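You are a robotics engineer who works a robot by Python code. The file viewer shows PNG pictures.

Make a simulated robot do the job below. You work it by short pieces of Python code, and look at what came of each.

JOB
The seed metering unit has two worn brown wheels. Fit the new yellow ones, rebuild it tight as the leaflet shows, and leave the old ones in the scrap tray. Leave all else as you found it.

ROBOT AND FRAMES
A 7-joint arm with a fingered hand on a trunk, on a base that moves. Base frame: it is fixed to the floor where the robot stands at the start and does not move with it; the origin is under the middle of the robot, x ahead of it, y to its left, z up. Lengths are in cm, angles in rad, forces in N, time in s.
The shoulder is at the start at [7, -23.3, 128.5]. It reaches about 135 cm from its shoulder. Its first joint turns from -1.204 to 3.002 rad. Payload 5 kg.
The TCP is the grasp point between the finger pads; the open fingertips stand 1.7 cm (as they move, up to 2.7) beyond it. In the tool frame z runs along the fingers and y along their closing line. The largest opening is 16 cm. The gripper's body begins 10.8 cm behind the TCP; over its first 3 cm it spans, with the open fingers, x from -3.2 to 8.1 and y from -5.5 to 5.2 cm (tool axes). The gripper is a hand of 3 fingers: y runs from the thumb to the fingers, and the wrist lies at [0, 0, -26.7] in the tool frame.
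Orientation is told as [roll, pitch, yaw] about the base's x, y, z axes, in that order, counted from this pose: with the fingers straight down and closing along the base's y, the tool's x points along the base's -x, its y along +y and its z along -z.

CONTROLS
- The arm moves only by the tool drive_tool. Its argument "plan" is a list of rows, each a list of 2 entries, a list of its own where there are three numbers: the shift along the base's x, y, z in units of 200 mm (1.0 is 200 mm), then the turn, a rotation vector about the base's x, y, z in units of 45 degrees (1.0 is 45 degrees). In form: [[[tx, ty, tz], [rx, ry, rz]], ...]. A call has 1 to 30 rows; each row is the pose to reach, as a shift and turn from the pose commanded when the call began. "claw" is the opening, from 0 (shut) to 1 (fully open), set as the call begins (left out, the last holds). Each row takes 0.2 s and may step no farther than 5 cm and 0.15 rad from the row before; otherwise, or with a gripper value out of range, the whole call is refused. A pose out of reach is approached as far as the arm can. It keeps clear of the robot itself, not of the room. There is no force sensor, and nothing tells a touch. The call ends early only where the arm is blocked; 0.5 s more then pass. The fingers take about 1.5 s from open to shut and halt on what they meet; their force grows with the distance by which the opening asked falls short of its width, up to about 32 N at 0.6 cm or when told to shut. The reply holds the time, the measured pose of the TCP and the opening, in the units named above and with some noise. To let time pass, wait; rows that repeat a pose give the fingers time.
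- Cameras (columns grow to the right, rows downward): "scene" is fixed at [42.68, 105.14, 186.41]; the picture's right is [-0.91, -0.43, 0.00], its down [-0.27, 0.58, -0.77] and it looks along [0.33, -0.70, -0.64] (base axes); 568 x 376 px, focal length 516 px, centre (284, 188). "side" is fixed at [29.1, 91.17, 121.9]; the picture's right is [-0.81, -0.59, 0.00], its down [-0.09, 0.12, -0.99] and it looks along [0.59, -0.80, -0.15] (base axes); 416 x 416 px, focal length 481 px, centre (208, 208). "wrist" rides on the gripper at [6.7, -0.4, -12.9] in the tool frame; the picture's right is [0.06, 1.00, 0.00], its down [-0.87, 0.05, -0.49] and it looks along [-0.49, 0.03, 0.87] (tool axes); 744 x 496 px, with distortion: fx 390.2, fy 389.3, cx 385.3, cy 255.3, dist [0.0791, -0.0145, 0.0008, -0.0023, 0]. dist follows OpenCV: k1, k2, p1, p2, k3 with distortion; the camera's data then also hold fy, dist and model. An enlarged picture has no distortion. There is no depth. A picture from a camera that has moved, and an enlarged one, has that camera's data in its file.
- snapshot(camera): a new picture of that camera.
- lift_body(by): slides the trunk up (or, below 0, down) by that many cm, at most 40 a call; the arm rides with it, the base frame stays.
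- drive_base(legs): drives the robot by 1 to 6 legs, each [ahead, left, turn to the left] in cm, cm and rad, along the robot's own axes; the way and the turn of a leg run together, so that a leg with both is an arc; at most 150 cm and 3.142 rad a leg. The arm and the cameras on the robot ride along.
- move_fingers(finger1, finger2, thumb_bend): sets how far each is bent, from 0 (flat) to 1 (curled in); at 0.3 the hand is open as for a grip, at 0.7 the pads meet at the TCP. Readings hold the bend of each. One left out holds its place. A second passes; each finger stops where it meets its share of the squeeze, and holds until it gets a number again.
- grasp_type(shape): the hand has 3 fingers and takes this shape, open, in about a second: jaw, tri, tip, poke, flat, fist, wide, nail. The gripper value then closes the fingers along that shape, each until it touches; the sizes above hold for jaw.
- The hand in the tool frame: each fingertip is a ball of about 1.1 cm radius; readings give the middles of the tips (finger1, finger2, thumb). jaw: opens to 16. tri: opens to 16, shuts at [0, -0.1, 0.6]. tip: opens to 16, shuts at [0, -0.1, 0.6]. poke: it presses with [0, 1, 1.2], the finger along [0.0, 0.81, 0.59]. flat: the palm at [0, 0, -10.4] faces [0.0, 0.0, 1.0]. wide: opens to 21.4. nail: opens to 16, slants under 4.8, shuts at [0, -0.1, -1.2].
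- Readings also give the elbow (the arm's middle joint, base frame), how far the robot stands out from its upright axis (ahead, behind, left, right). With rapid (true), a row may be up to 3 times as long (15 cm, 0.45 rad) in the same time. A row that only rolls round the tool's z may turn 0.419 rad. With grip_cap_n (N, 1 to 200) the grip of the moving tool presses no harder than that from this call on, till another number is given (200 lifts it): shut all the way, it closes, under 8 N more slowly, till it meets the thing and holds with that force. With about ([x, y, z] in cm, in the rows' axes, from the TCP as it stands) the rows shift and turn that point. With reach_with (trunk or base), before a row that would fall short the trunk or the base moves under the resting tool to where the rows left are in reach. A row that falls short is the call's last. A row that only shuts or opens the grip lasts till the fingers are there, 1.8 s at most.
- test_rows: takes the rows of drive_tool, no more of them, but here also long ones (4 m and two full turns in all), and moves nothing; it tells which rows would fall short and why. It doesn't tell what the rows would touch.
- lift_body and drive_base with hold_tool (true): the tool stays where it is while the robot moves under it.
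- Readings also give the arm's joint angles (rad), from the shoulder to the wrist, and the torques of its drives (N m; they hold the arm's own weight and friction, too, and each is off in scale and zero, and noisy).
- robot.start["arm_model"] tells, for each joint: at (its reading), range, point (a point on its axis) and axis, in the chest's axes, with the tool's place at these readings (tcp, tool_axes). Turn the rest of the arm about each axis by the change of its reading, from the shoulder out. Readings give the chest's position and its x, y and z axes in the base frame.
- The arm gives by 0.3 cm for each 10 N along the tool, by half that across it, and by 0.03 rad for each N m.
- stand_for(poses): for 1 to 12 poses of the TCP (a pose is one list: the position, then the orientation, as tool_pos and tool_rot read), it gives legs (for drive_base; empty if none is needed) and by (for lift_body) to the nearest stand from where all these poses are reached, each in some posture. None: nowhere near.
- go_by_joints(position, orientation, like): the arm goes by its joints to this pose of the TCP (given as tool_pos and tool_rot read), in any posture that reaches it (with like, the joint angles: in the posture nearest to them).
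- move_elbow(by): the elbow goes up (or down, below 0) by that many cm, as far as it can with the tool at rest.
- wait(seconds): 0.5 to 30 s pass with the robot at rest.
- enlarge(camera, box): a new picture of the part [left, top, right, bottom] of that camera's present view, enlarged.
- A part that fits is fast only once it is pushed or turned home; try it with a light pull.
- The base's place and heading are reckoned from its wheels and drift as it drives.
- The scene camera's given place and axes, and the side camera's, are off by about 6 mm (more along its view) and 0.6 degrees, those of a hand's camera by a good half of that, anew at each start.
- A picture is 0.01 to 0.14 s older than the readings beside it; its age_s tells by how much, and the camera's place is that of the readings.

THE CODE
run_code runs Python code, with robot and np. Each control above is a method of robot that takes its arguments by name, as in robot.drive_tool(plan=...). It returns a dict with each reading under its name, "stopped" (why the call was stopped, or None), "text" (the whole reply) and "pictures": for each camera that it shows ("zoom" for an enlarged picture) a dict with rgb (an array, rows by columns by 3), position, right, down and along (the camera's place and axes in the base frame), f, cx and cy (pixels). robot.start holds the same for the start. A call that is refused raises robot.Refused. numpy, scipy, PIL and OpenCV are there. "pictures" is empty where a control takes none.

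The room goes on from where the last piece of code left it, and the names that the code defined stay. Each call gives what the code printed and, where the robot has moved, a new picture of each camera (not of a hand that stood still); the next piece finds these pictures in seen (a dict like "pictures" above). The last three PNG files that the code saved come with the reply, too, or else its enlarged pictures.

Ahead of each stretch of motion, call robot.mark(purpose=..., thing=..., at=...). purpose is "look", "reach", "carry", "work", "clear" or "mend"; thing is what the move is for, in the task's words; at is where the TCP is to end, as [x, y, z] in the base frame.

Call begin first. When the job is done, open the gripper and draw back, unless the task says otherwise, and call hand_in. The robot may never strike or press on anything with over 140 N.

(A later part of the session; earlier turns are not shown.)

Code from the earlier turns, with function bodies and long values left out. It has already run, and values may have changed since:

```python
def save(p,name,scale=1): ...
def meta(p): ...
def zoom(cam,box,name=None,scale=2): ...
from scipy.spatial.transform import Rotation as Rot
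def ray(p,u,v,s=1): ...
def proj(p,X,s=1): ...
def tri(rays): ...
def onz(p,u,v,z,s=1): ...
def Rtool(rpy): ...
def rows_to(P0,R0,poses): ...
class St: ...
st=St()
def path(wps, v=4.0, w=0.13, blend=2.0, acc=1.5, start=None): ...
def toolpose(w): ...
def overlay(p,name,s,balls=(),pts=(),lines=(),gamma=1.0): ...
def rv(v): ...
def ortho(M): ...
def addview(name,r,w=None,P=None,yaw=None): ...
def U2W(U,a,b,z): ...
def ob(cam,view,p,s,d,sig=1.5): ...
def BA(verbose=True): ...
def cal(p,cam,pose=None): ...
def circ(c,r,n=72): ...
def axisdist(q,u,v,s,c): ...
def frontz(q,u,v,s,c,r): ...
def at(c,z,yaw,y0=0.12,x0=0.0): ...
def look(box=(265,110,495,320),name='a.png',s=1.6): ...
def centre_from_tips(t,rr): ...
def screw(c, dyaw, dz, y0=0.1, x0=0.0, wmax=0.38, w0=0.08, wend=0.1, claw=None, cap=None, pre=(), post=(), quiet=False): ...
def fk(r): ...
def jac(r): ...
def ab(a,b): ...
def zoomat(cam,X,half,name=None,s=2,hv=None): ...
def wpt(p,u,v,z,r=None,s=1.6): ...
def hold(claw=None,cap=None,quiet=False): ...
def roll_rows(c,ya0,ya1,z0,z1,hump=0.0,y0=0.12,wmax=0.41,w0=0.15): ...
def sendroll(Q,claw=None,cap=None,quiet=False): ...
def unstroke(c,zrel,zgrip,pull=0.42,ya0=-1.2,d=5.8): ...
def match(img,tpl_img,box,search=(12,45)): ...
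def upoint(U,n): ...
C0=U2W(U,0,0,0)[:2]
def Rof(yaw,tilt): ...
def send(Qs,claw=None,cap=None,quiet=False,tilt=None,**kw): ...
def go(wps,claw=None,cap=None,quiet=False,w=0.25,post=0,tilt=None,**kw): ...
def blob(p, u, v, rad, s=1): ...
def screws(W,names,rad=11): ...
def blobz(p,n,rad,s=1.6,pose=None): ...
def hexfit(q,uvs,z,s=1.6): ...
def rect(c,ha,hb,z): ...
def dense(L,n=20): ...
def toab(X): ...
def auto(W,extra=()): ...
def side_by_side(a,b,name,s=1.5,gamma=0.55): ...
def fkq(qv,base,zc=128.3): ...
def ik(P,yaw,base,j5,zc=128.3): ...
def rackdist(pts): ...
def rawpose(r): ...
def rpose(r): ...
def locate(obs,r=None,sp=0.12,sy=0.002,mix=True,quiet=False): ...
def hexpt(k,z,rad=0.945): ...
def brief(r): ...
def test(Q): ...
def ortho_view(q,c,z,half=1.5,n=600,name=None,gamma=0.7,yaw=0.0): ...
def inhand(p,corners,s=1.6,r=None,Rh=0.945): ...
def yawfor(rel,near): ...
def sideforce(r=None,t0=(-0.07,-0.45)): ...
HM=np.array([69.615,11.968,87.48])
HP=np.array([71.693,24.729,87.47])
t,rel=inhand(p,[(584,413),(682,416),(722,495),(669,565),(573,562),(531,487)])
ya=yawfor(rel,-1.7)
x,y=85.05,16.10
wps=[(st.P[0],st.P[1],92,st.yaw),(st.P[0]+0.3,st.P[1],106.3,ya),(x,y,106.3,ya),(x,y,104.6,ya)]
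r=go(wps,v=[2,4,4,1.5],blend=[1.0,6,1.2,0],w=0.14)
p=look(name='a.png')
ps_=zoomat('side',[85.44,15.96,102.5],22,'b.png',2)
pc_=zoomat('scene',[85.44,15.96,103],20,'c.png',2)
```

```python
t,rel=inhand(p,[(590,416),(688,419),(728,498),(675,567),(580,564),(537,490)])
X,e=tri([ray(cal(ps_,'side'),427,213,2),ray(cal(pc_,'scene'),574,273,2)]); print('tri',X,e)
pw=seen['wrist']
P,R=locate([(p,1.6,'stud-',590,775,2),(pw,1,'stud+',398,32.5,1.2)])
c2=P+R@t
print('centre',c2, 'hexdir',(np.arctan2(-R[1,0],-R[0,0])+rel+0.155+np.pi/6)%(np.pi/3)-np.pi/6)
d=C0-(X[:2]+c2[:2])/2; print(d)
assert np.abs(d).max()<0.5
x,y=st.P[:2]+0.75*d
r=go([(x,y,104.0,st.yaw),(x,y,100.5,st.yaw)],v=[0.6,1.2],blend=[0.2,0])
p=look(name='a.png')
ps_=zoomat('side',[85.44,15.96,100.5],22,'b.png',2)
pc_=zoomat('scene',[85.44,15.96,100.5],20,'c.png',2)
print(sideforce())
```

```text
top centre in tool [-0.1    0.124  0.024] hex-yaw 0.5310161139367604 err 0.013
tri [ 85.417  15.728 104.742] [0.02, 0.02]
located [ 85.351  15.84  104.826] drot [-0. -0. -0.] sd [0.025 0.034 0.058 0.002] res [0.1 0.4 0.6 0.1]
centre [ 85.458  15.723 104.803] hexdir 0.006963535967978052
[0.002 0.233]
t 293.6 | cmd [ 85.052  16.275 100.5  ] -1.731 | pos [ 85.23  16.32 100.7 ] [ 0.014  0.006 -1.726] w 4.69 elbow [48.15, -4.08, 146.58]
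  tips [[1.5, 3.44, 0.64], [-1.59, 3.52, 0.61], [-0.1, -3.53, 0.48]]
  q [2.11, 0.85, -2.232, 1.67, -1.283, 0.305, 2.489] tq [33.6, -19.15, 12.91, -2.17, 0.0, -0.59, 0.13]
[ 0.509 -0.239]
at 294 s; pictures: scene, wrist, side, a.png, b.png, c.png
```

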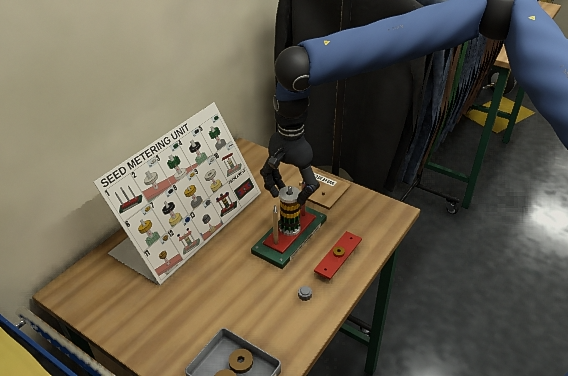

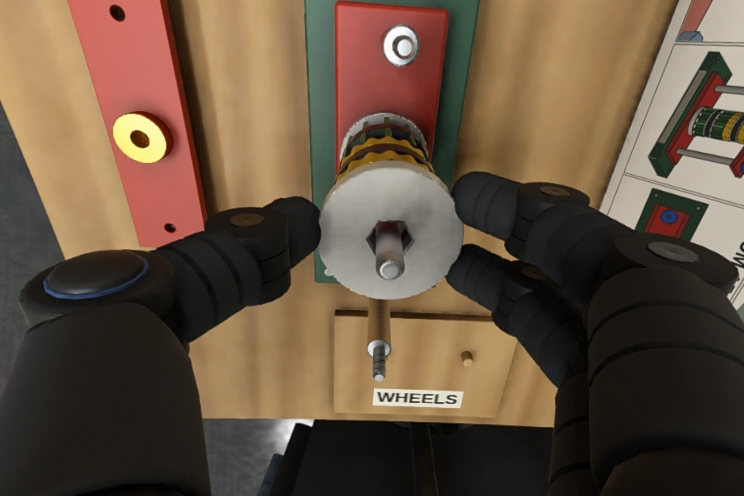

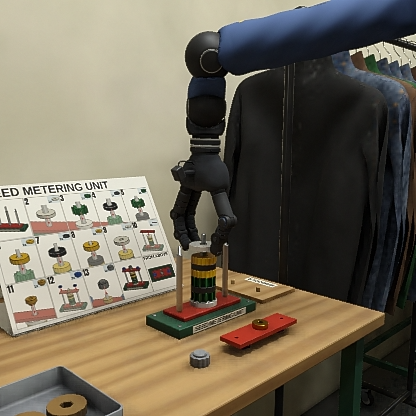

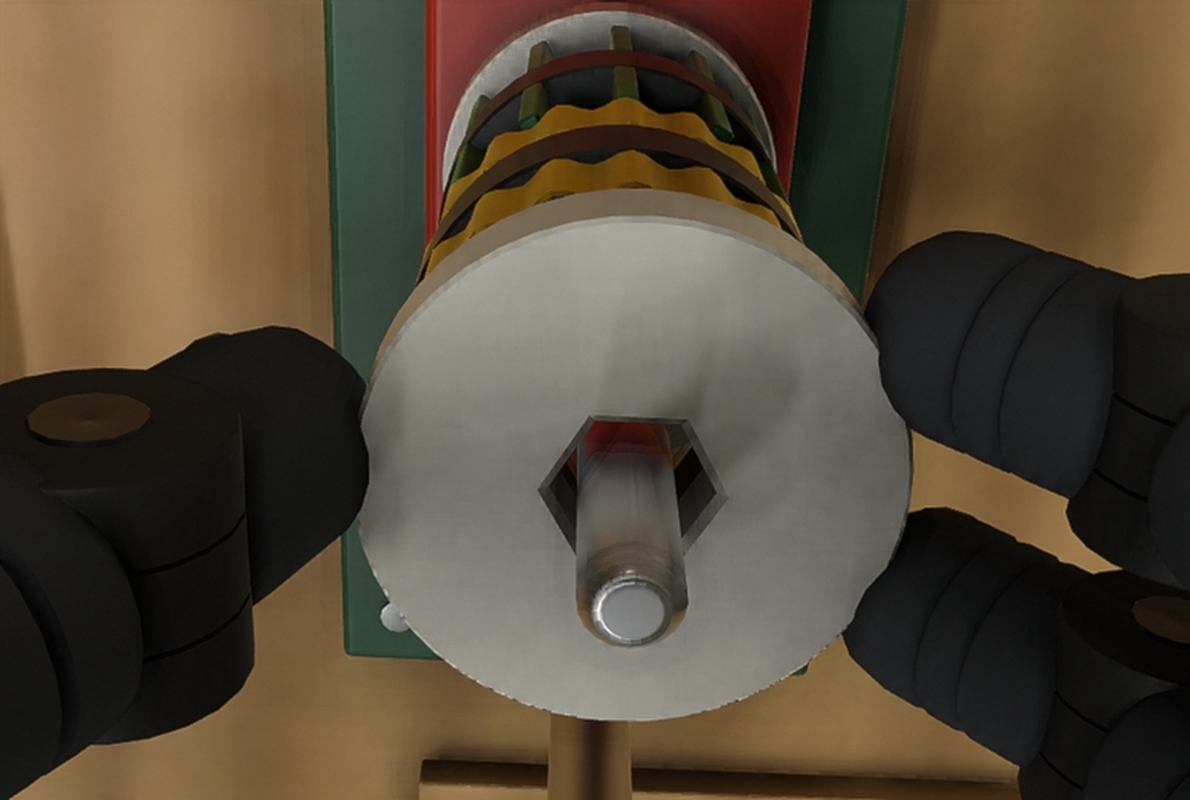

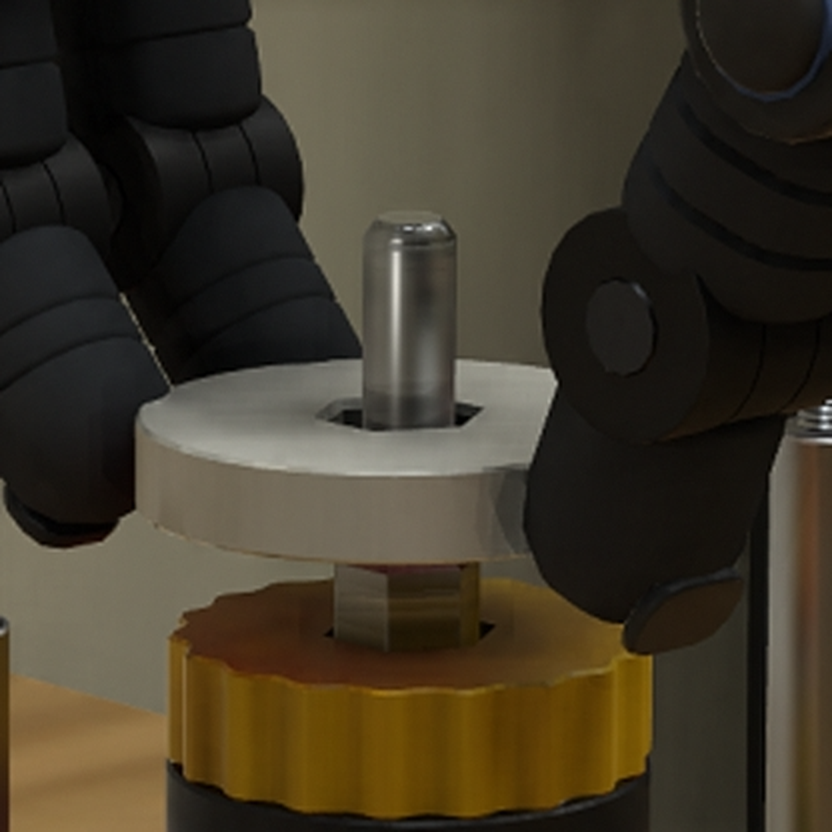

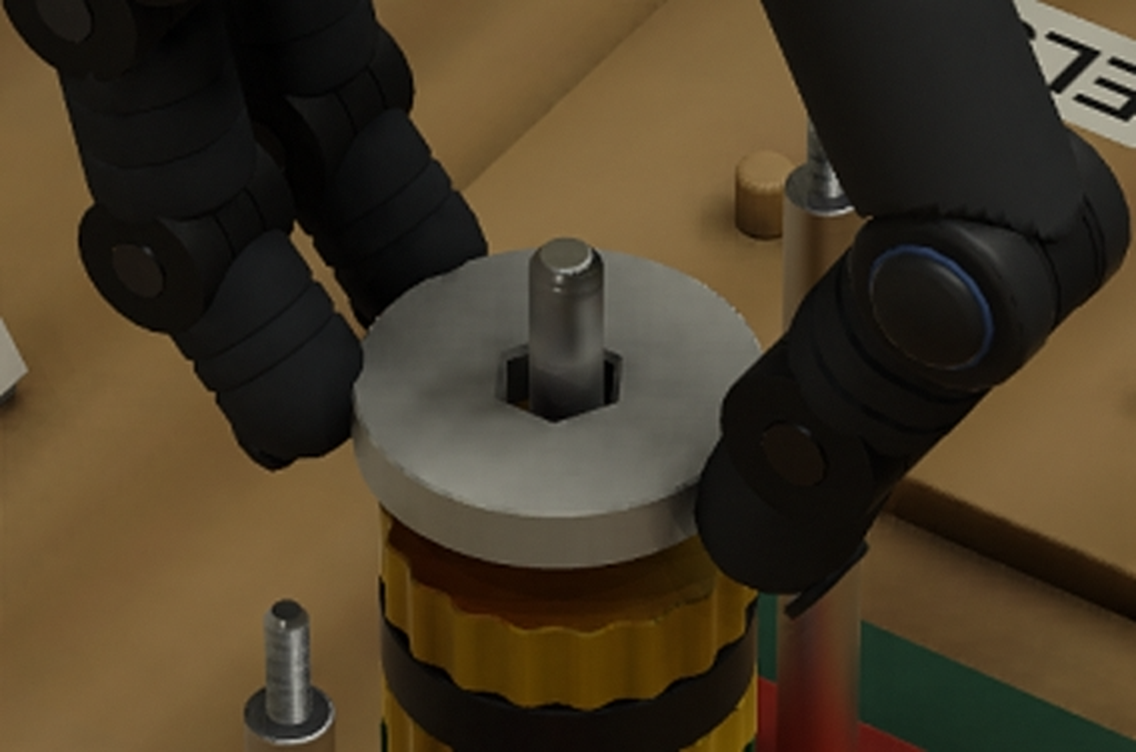

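```python
X,e=tri([ray(cal(ps_,'side'),400,414,2),ray(cal(pc_,'scene'),559,377,2)]); print('tri',X,e)
d=C0-X[:2]; x,y=st.P[:2]+0.8*d
zc=st.P[2]-(X[2]-99.15)-0.12; print(d,zc)
r=go([(x,y,100.1,st.yaw),(x,y,zc,st.yaw)],v=[0.4,0.5],blend=[0.1,0],post=1)
print(sideforce())
p=look(name='a.png')
ps_=zoomat('side',[85.44,15.96,98.5],22,'b.png',2)
pc_=zoomat('scene',[70.65,18.35,87.5],30,'c.png',2)
```

```text
tri [ 85.505  16.042 100.571] [0.02, 0.02]
[-0.065 -0.084] 98.95916740667347
t 294.7 | cmd [84.999 16.208 98.959] -1.731 | pos [85.1  16.35 99.32] [ 0.014  0.006 -1.726] w 4.69 elbow [48.68, -3.89, 146.41]
  tips [[1.5, 3.44, 0.64], [-1.59, 3.52, 0.61], [-0.1, -3.53, 0.48]]
  q [2.096, 0.85, -2.246, 1.672, -1.258, 0.295, 2.492] tq [32.38, -18.54, 11.16, -2.58, -0.03, -0.52, 0.09]
[ 0.265 -0.108]
at 295 s; pictures: scene, wrist, side, a.png, b.png, c.png
```

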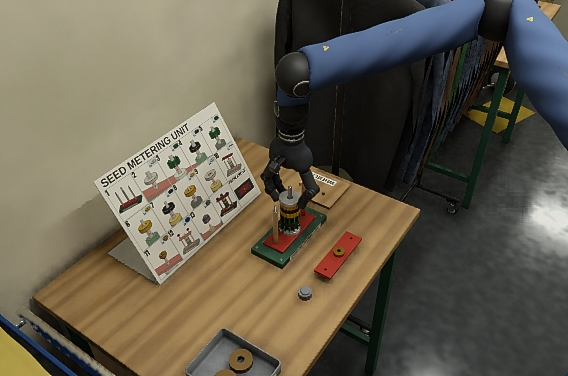

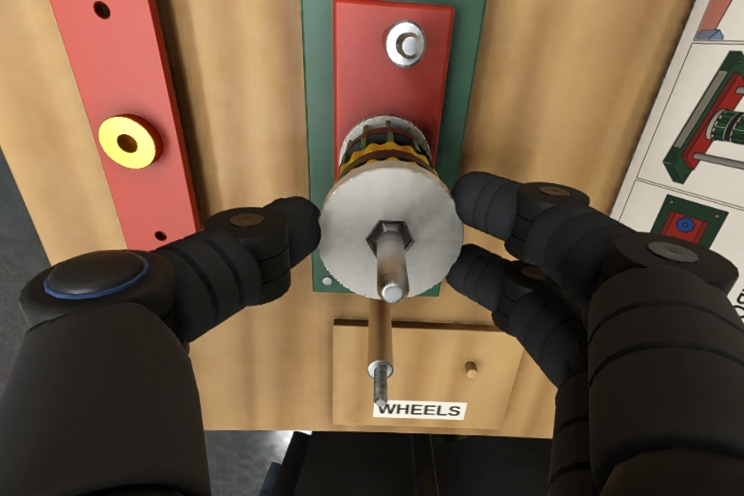

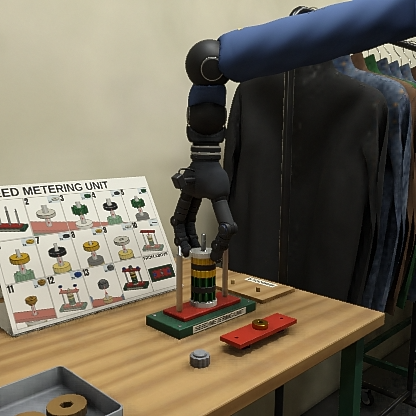

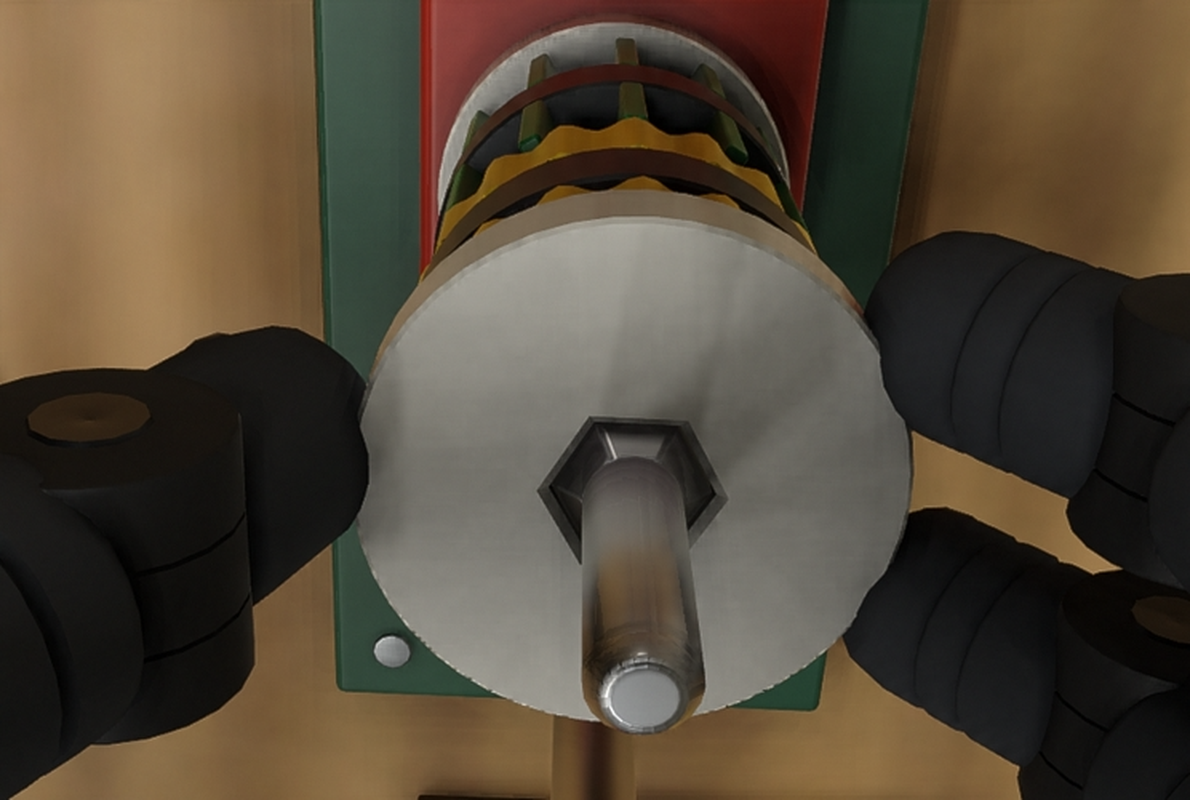

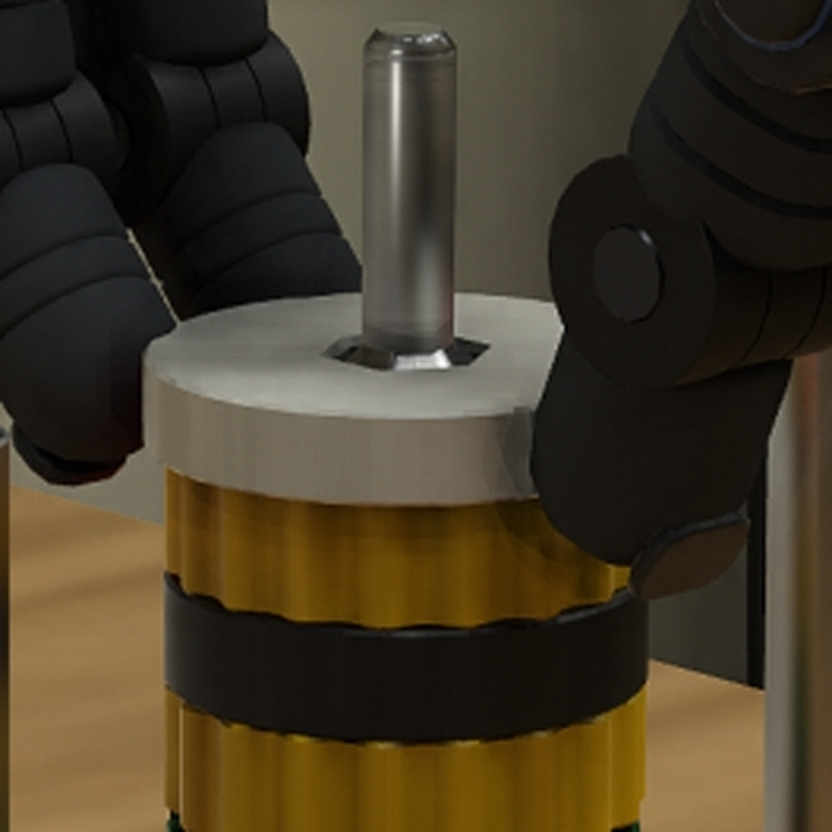

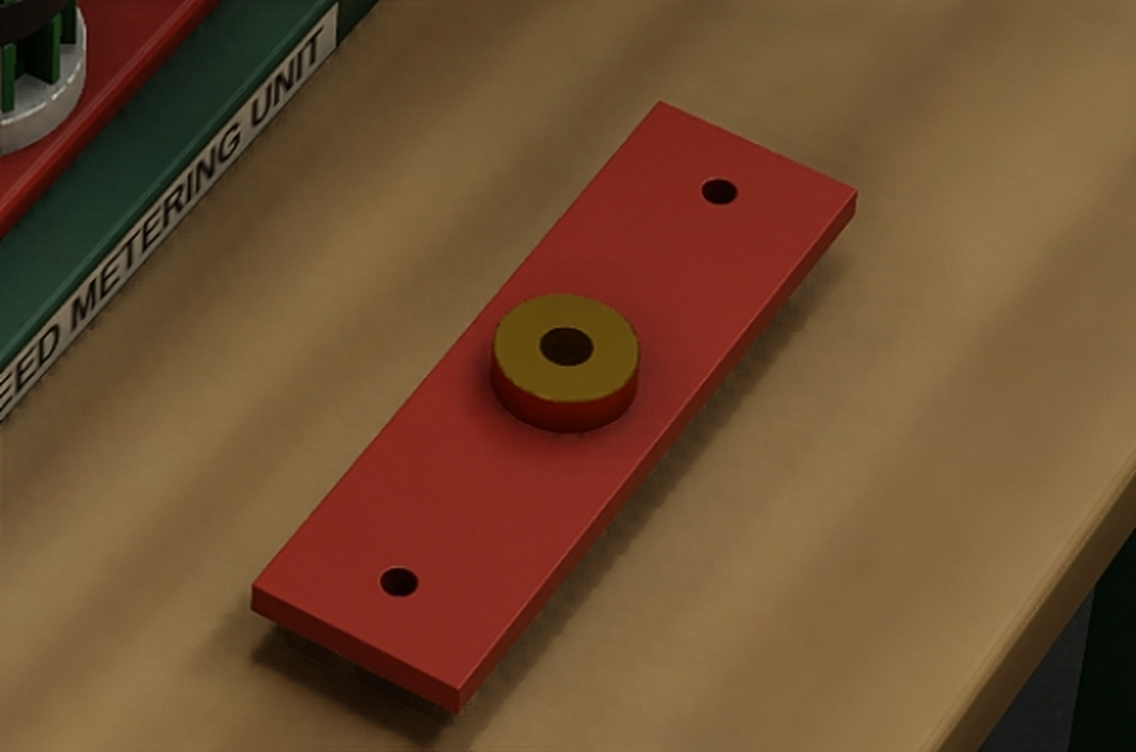

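```python
print(frontz(cal(ps_,'side'),405,417,2,C0,2.78),frontz(cal(ps_,'side'),405,504,2,C0,2.8))
pcp=pc_
psp=zoomat('side',[70.65,18.35,87.5],44,'c.png',2)
robot.mark(purpose='clear',thing='white washer',at=[85.3,16,105])
hold(claw=0.41,quiet=True)
robot.mark(purpose='reach',thing='red plate with brass bush',at=[70.65,18.35,87.72])
x,y=70.22,18.44
r=go([(st.P[0],st.P[1],106.2,st.yaw),(x,y,106.2,-1.735),(x,y,90.4,-1.735)],v=[3,4.2,3.5],blend=[1.6,7,0])
p=look(name='a.png')
ps_=zoomat('side',[70.6,18.3,89],34,'b.png',2)
```

```text
99.17 98.25
t 299.0 | cmd [70.22 18.44 90.4 ] -1.735 | pos [70.01 18.68 90.6 ] [ 0.016  0.005 -1.734] w 6.53 elbow [42.33, -10.76, 140.84]
  tips [[1.47, 4.26, 0.6], [-1.48, 4.3, 0.64], [0.05, -4.51, 0.49]]
  q [2.042, 1.03, -2.244, 2.051, -1.223, 0.073, 2.7] tq [26.78, -18.9, 11.26, -0.23, 0.07, -0.56, 0.08]
at 299 s; pictures: scene, wrist, side, c.png, a.png, b.png
```

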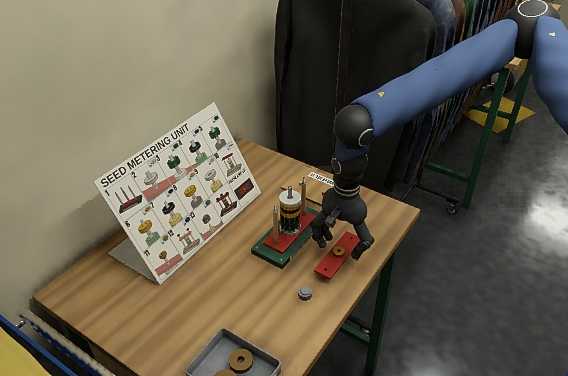

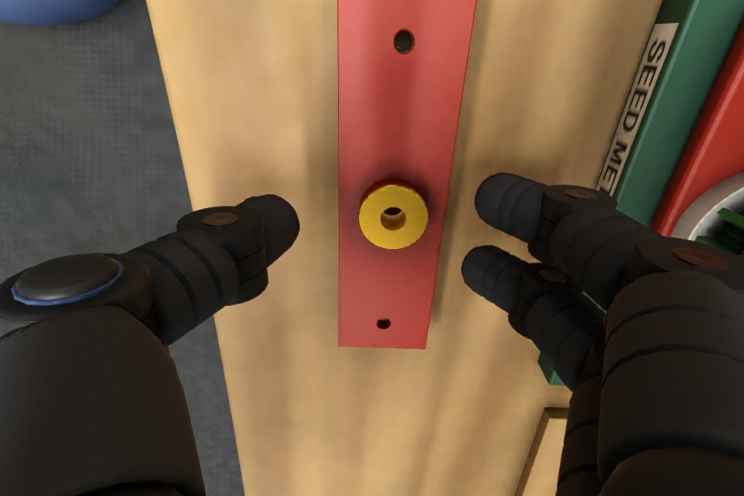

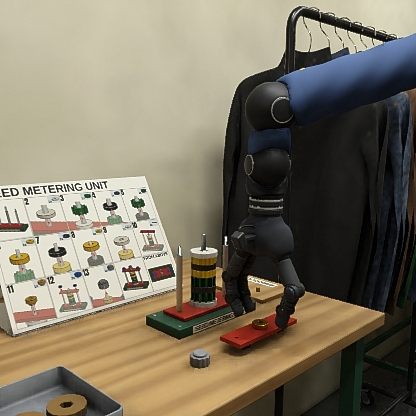

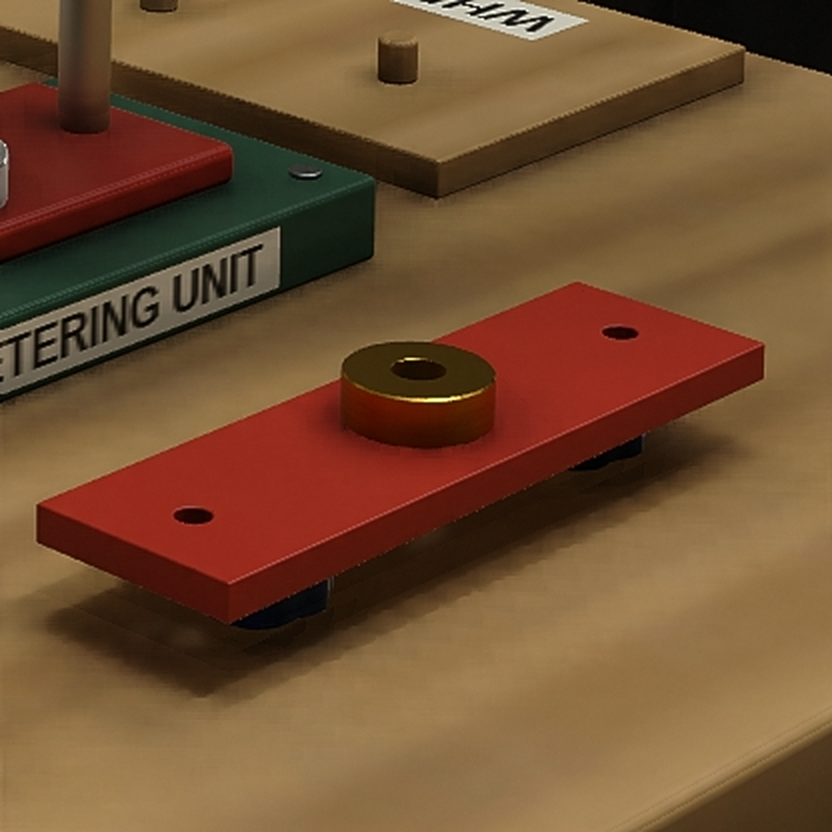

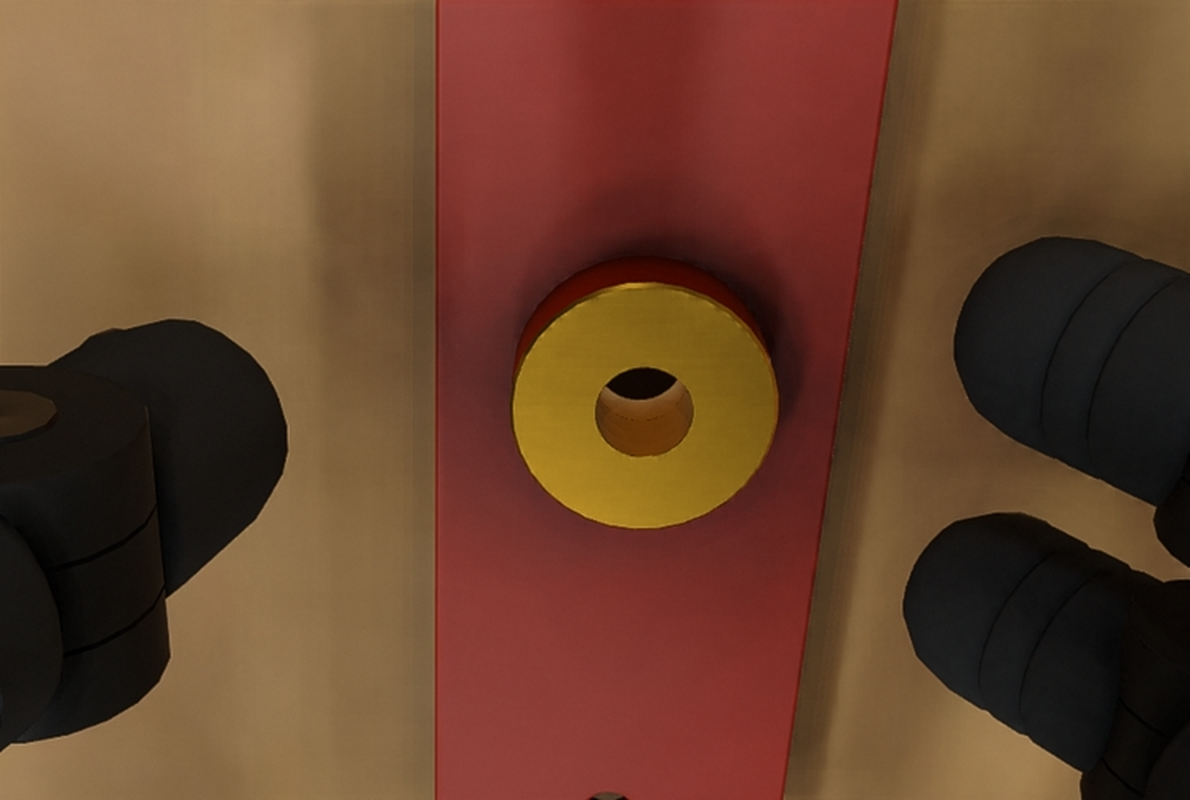

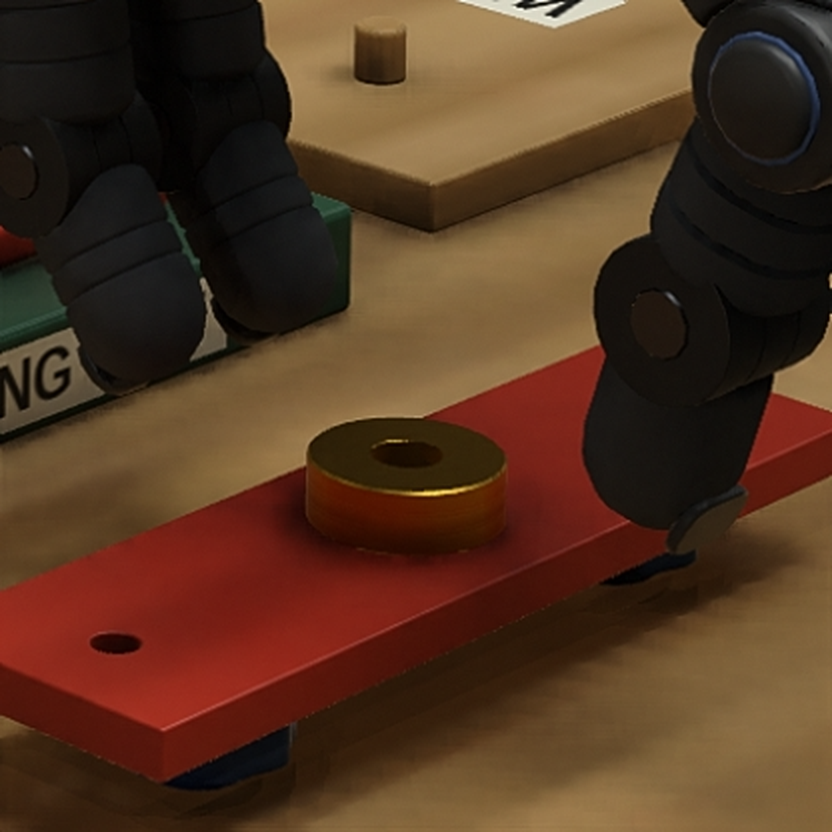

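```python
pw=seen['wrist']
BU,e=tri([ray(cal(psp,'side'),418.5,369,2),ray(cal(pcp,'scene'),566.5,346,2)]); print('bush top',BU,e)
P,R=locate([(p,1.6,BU,645,412,2),(pw,1,HM,383.5,323.5,1),(pw,1,HP,404,41.5,1.2)],sp=0.25)
q=cal(p,'wrist',(P,R))
for uv in [(437,20),(436,780),(895,20),(785,780)]:
    X=onz(q,*uv,87.48,1.6); print(np.round(X,2),np.round(R.T@(X-P),2))
print(R.T@(BU-P), Rot.from_matrix(R@Rtool([0,0,0]).T).as_euler('xyz'))
for e in st.log:
    tp=np.array(e['r']['fingertips'])
    if tp[:,2].min()<0.3 : print(e['r']['time'],np.round(e['P'],2),tp.tolist())
```

```text
bush top [70.664 18.365 88.493] [0.01, 0.01]
located [70.372 18.508 90.528] drot [-0. -0. -0.] sd [0.019 0.031 0.068 0.002] res [-0.3 -0.2 -0.1  0.4  0.7  0.1]
[68.92 22.52 87.48] [ 3.71 -2.13  3.03]
[67.38 12.83 87.48] [-6.1  -2.07  2.99]
[73.64 22.04 87.48] [4.   2.6  3.11]
[72.08 12.3  87.48] [-5.86  2.64  3.06]
[-0.103  0.279  2.039] [ 0.016  0.005 -1.734]
149.8 [ 85.56  15.94 103.2 ] [[1.44, 1.4, 0.44], [-1.5, 1.43, 0.45], [-0.02, -1.23, 0.19]]
157.3 [ 85.42  15.81 102.8 ] [[1.47, 1.67, 0.46], [-1.46, 1.62, 0.62], [-0.05, -1.64, 0.26]]
at 299 s; pictures: none, as the robot has not moved
```

```python
x,y=st.P[0]+0.2,st.P[1]-0.1
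r=go([(x,y,89.2,-1.731),(x,y,87.62,-1.731)],v=[1.0,0.9],blend=[0.4,0])
p=look(name='a.png')
ps_=zoomat('side',[70.6,18.3,88],34,'b.png',2)
```

```text
t 300.4 | cmd [70.42 18.34 87.62] -1.731 | pos [70.47 18.62 87.61] [ 0.016  0.005 -1.734] w 6.53 elbow [42.91, -10.57, 138.9]
  tips [[1.47, 4.26, 0.6], [-1.48, 4.3, 0.64], [0.05, -4.51, 0.49]]
  q [1.981, 1.03, -2.227, 2.033, -1.204, 0.037, 2.69] tq [26.88, -17.19, 11.94, 0.02, -0.03, -0.64, 0.22]
at 300 s; pictures: scene, wrist, side, a.png, b.png
```

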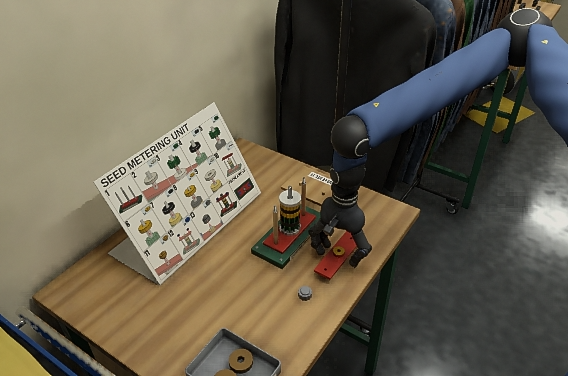

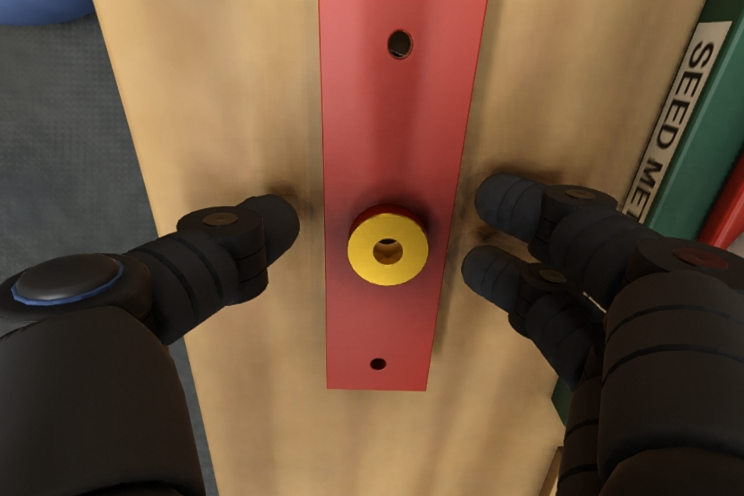

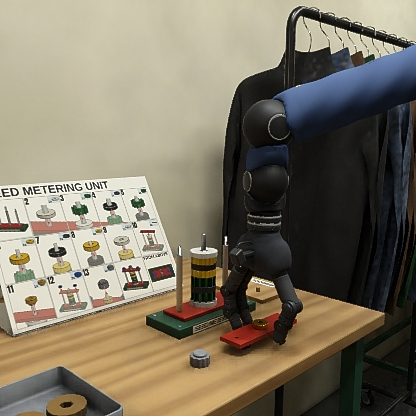

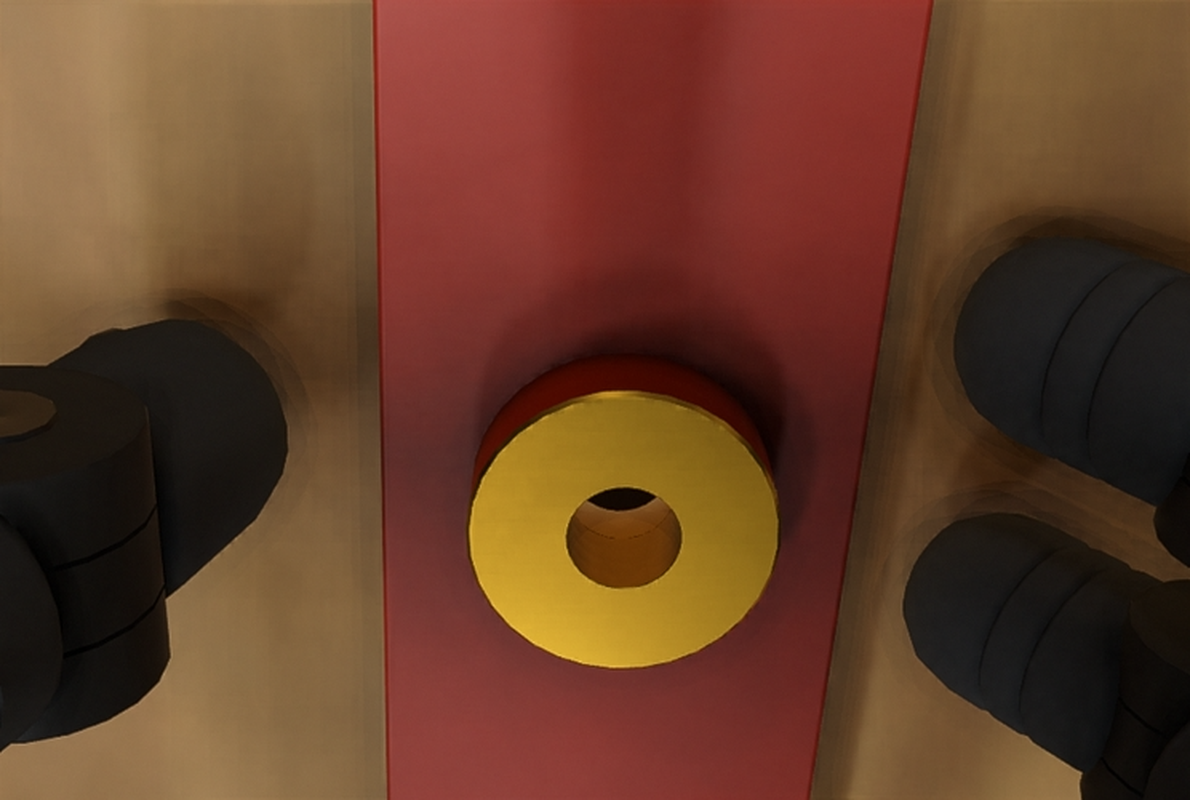

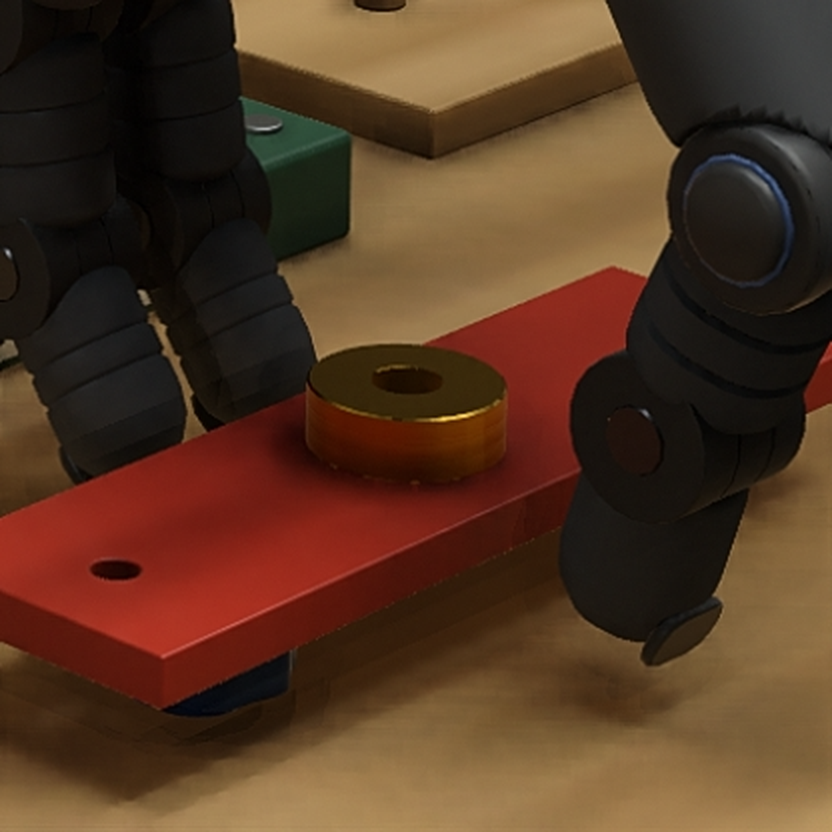

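```python
pw=seen['wrist']
P,R=locate([(p,1.6,BU,624,538,2),(pw,1,HM,378,364,1),(pw,1,HP,400,44.5,1.2)],sp=0.25)
print(R.T@(BU-P))
assert 87.5<P[2]<87.85
r=hold(claw=0.0,cap=22); print(sideforce())
robot.mark(purpose='carry',thing='red plate with brass bush',at=[85.44,15.96,100.35])
p=look(name='a.png')
ps_=zoomat('side',[70.6,18.3,88],44,'b.png',2)
```

```text
located [70.674 18.508 87.674] drot [-0.    -0.    -0.001] sd [0.016 0.027 0.052 0.002] res [-0.2 -0.1 -0.2  0.4  0.6 -0. ]
[-0.139  0.027 -0.82 ]
t 302.1 | cmd [70.42 18.34 87.62] -1.731 | pos [70.47 18.61 87.56] [ 0.016  0.005 -1.734] w 4.23 elbow [42.91, -10.57, 138.9]
  tips [[1.45, 3.2, 0.57], [-1.55, 3.3, 0.62], [0.04, -3.2, 0.4]]
  q [1.979, 1.03, -2.227, 2.033, -1.204, 0.037, 2.69] tq [28.05, -16.52, 12.03, 0.31, -0.19, -0.53, 0.09]
[ 0.054 -0.445]
at 302 s; pictures: scene, wrist, side, a.png, b.png
```

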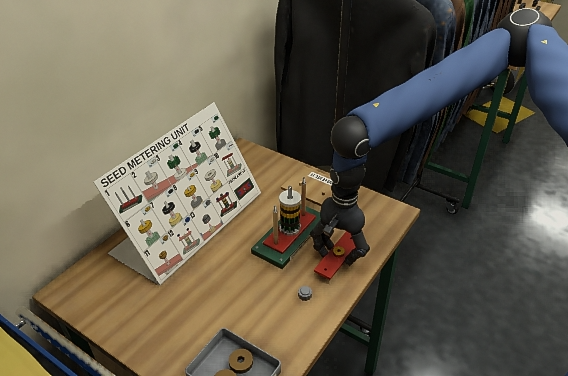

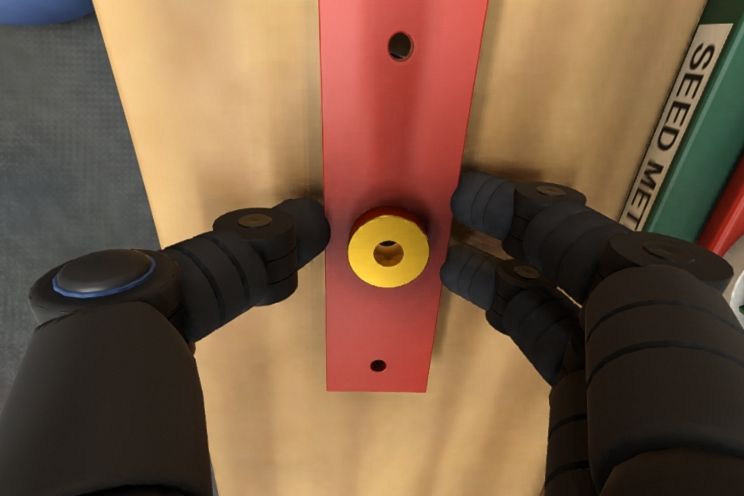

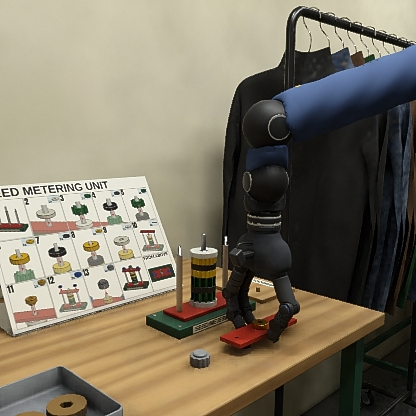

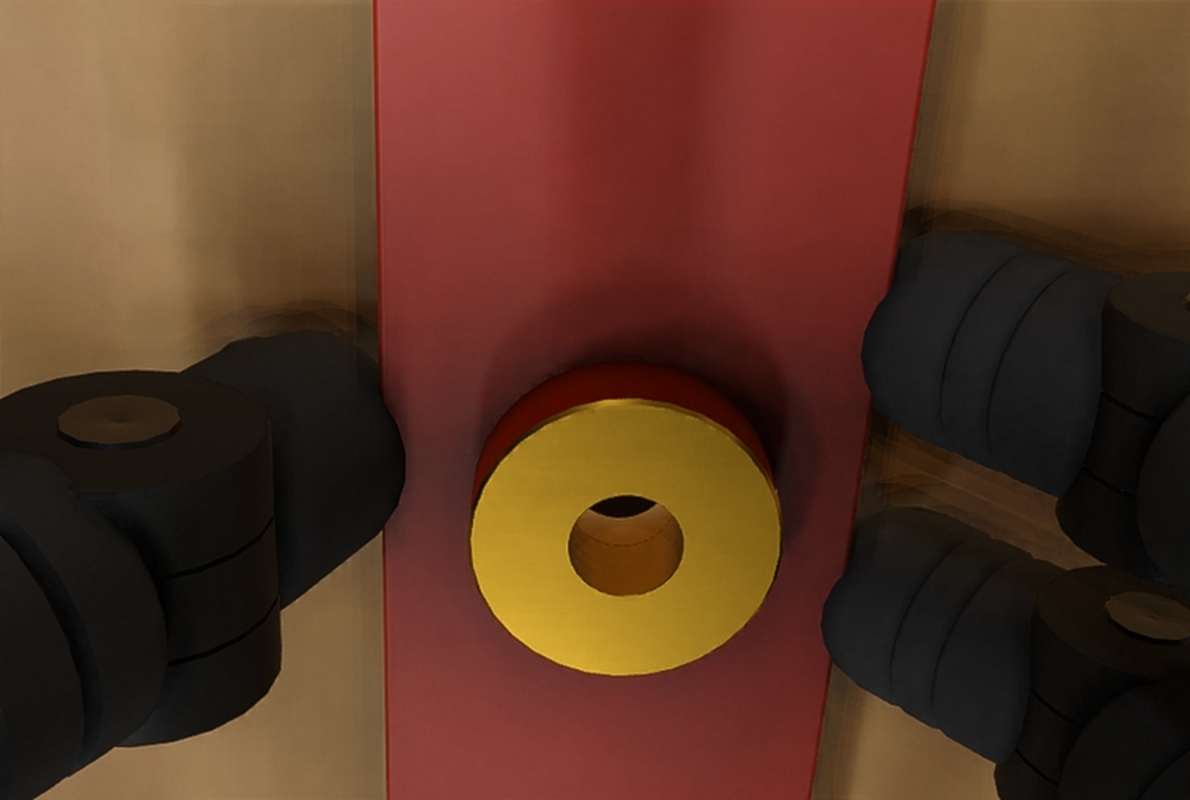

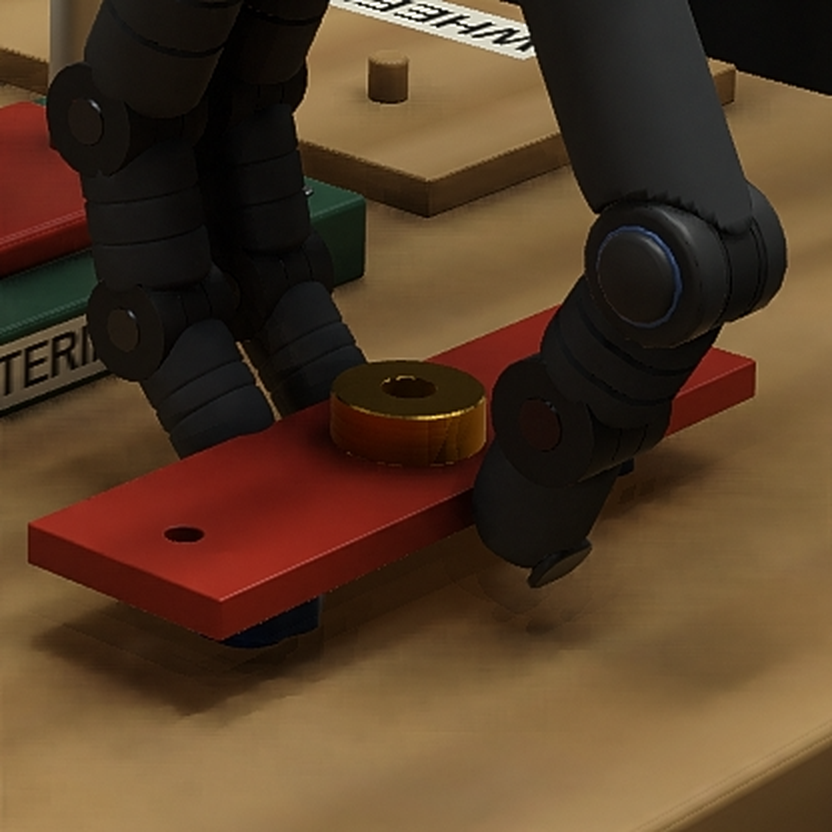

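```python
x,y=85.14,16.24; ya=-1.726
wps=[(st.P[0],st.P[1],90.5,st.yaw),(st.P[0]+0.3,st.P[1],107.3,ya),(x,y,107.3,ya),(x,y,105.0,ya)]
r=go(wps,v=[1.6,3.5,3.5,1.3],blend=[1.0,6,1.2,0],w=0.14)
p=look(name='a.png')
ps_=zoomat('side',[85.44,15.96,103],36,'b.png',2.4)
pc_=zoomat('scene',[85.44,15.96,103],30,'c.png',2.2,hv=24)
```

```text
t 305.2 | cmd [ 85.14  16.24 105.  ] -1.726 | pos [ 85.36  16.26 105.1 ] [ 0.01   0.004 -1.723] w 4.23 elbow [47.71, -3.86, 148.73]
  tips [[1.45, 3.2, 0.57], [-1.55, 3.3, 0.62], [0.04, -3.2, 0.4]]
  q [2.155, 0.84, -2.22, 1.651, -1.34, 0.347, 2.464] tq [34.44, -21.5, 14.17, -2.73, -0.08, -0.54, 0.17]
at 305 s; pictures: scene, wrist, side, a.png, b.png, c.png
```

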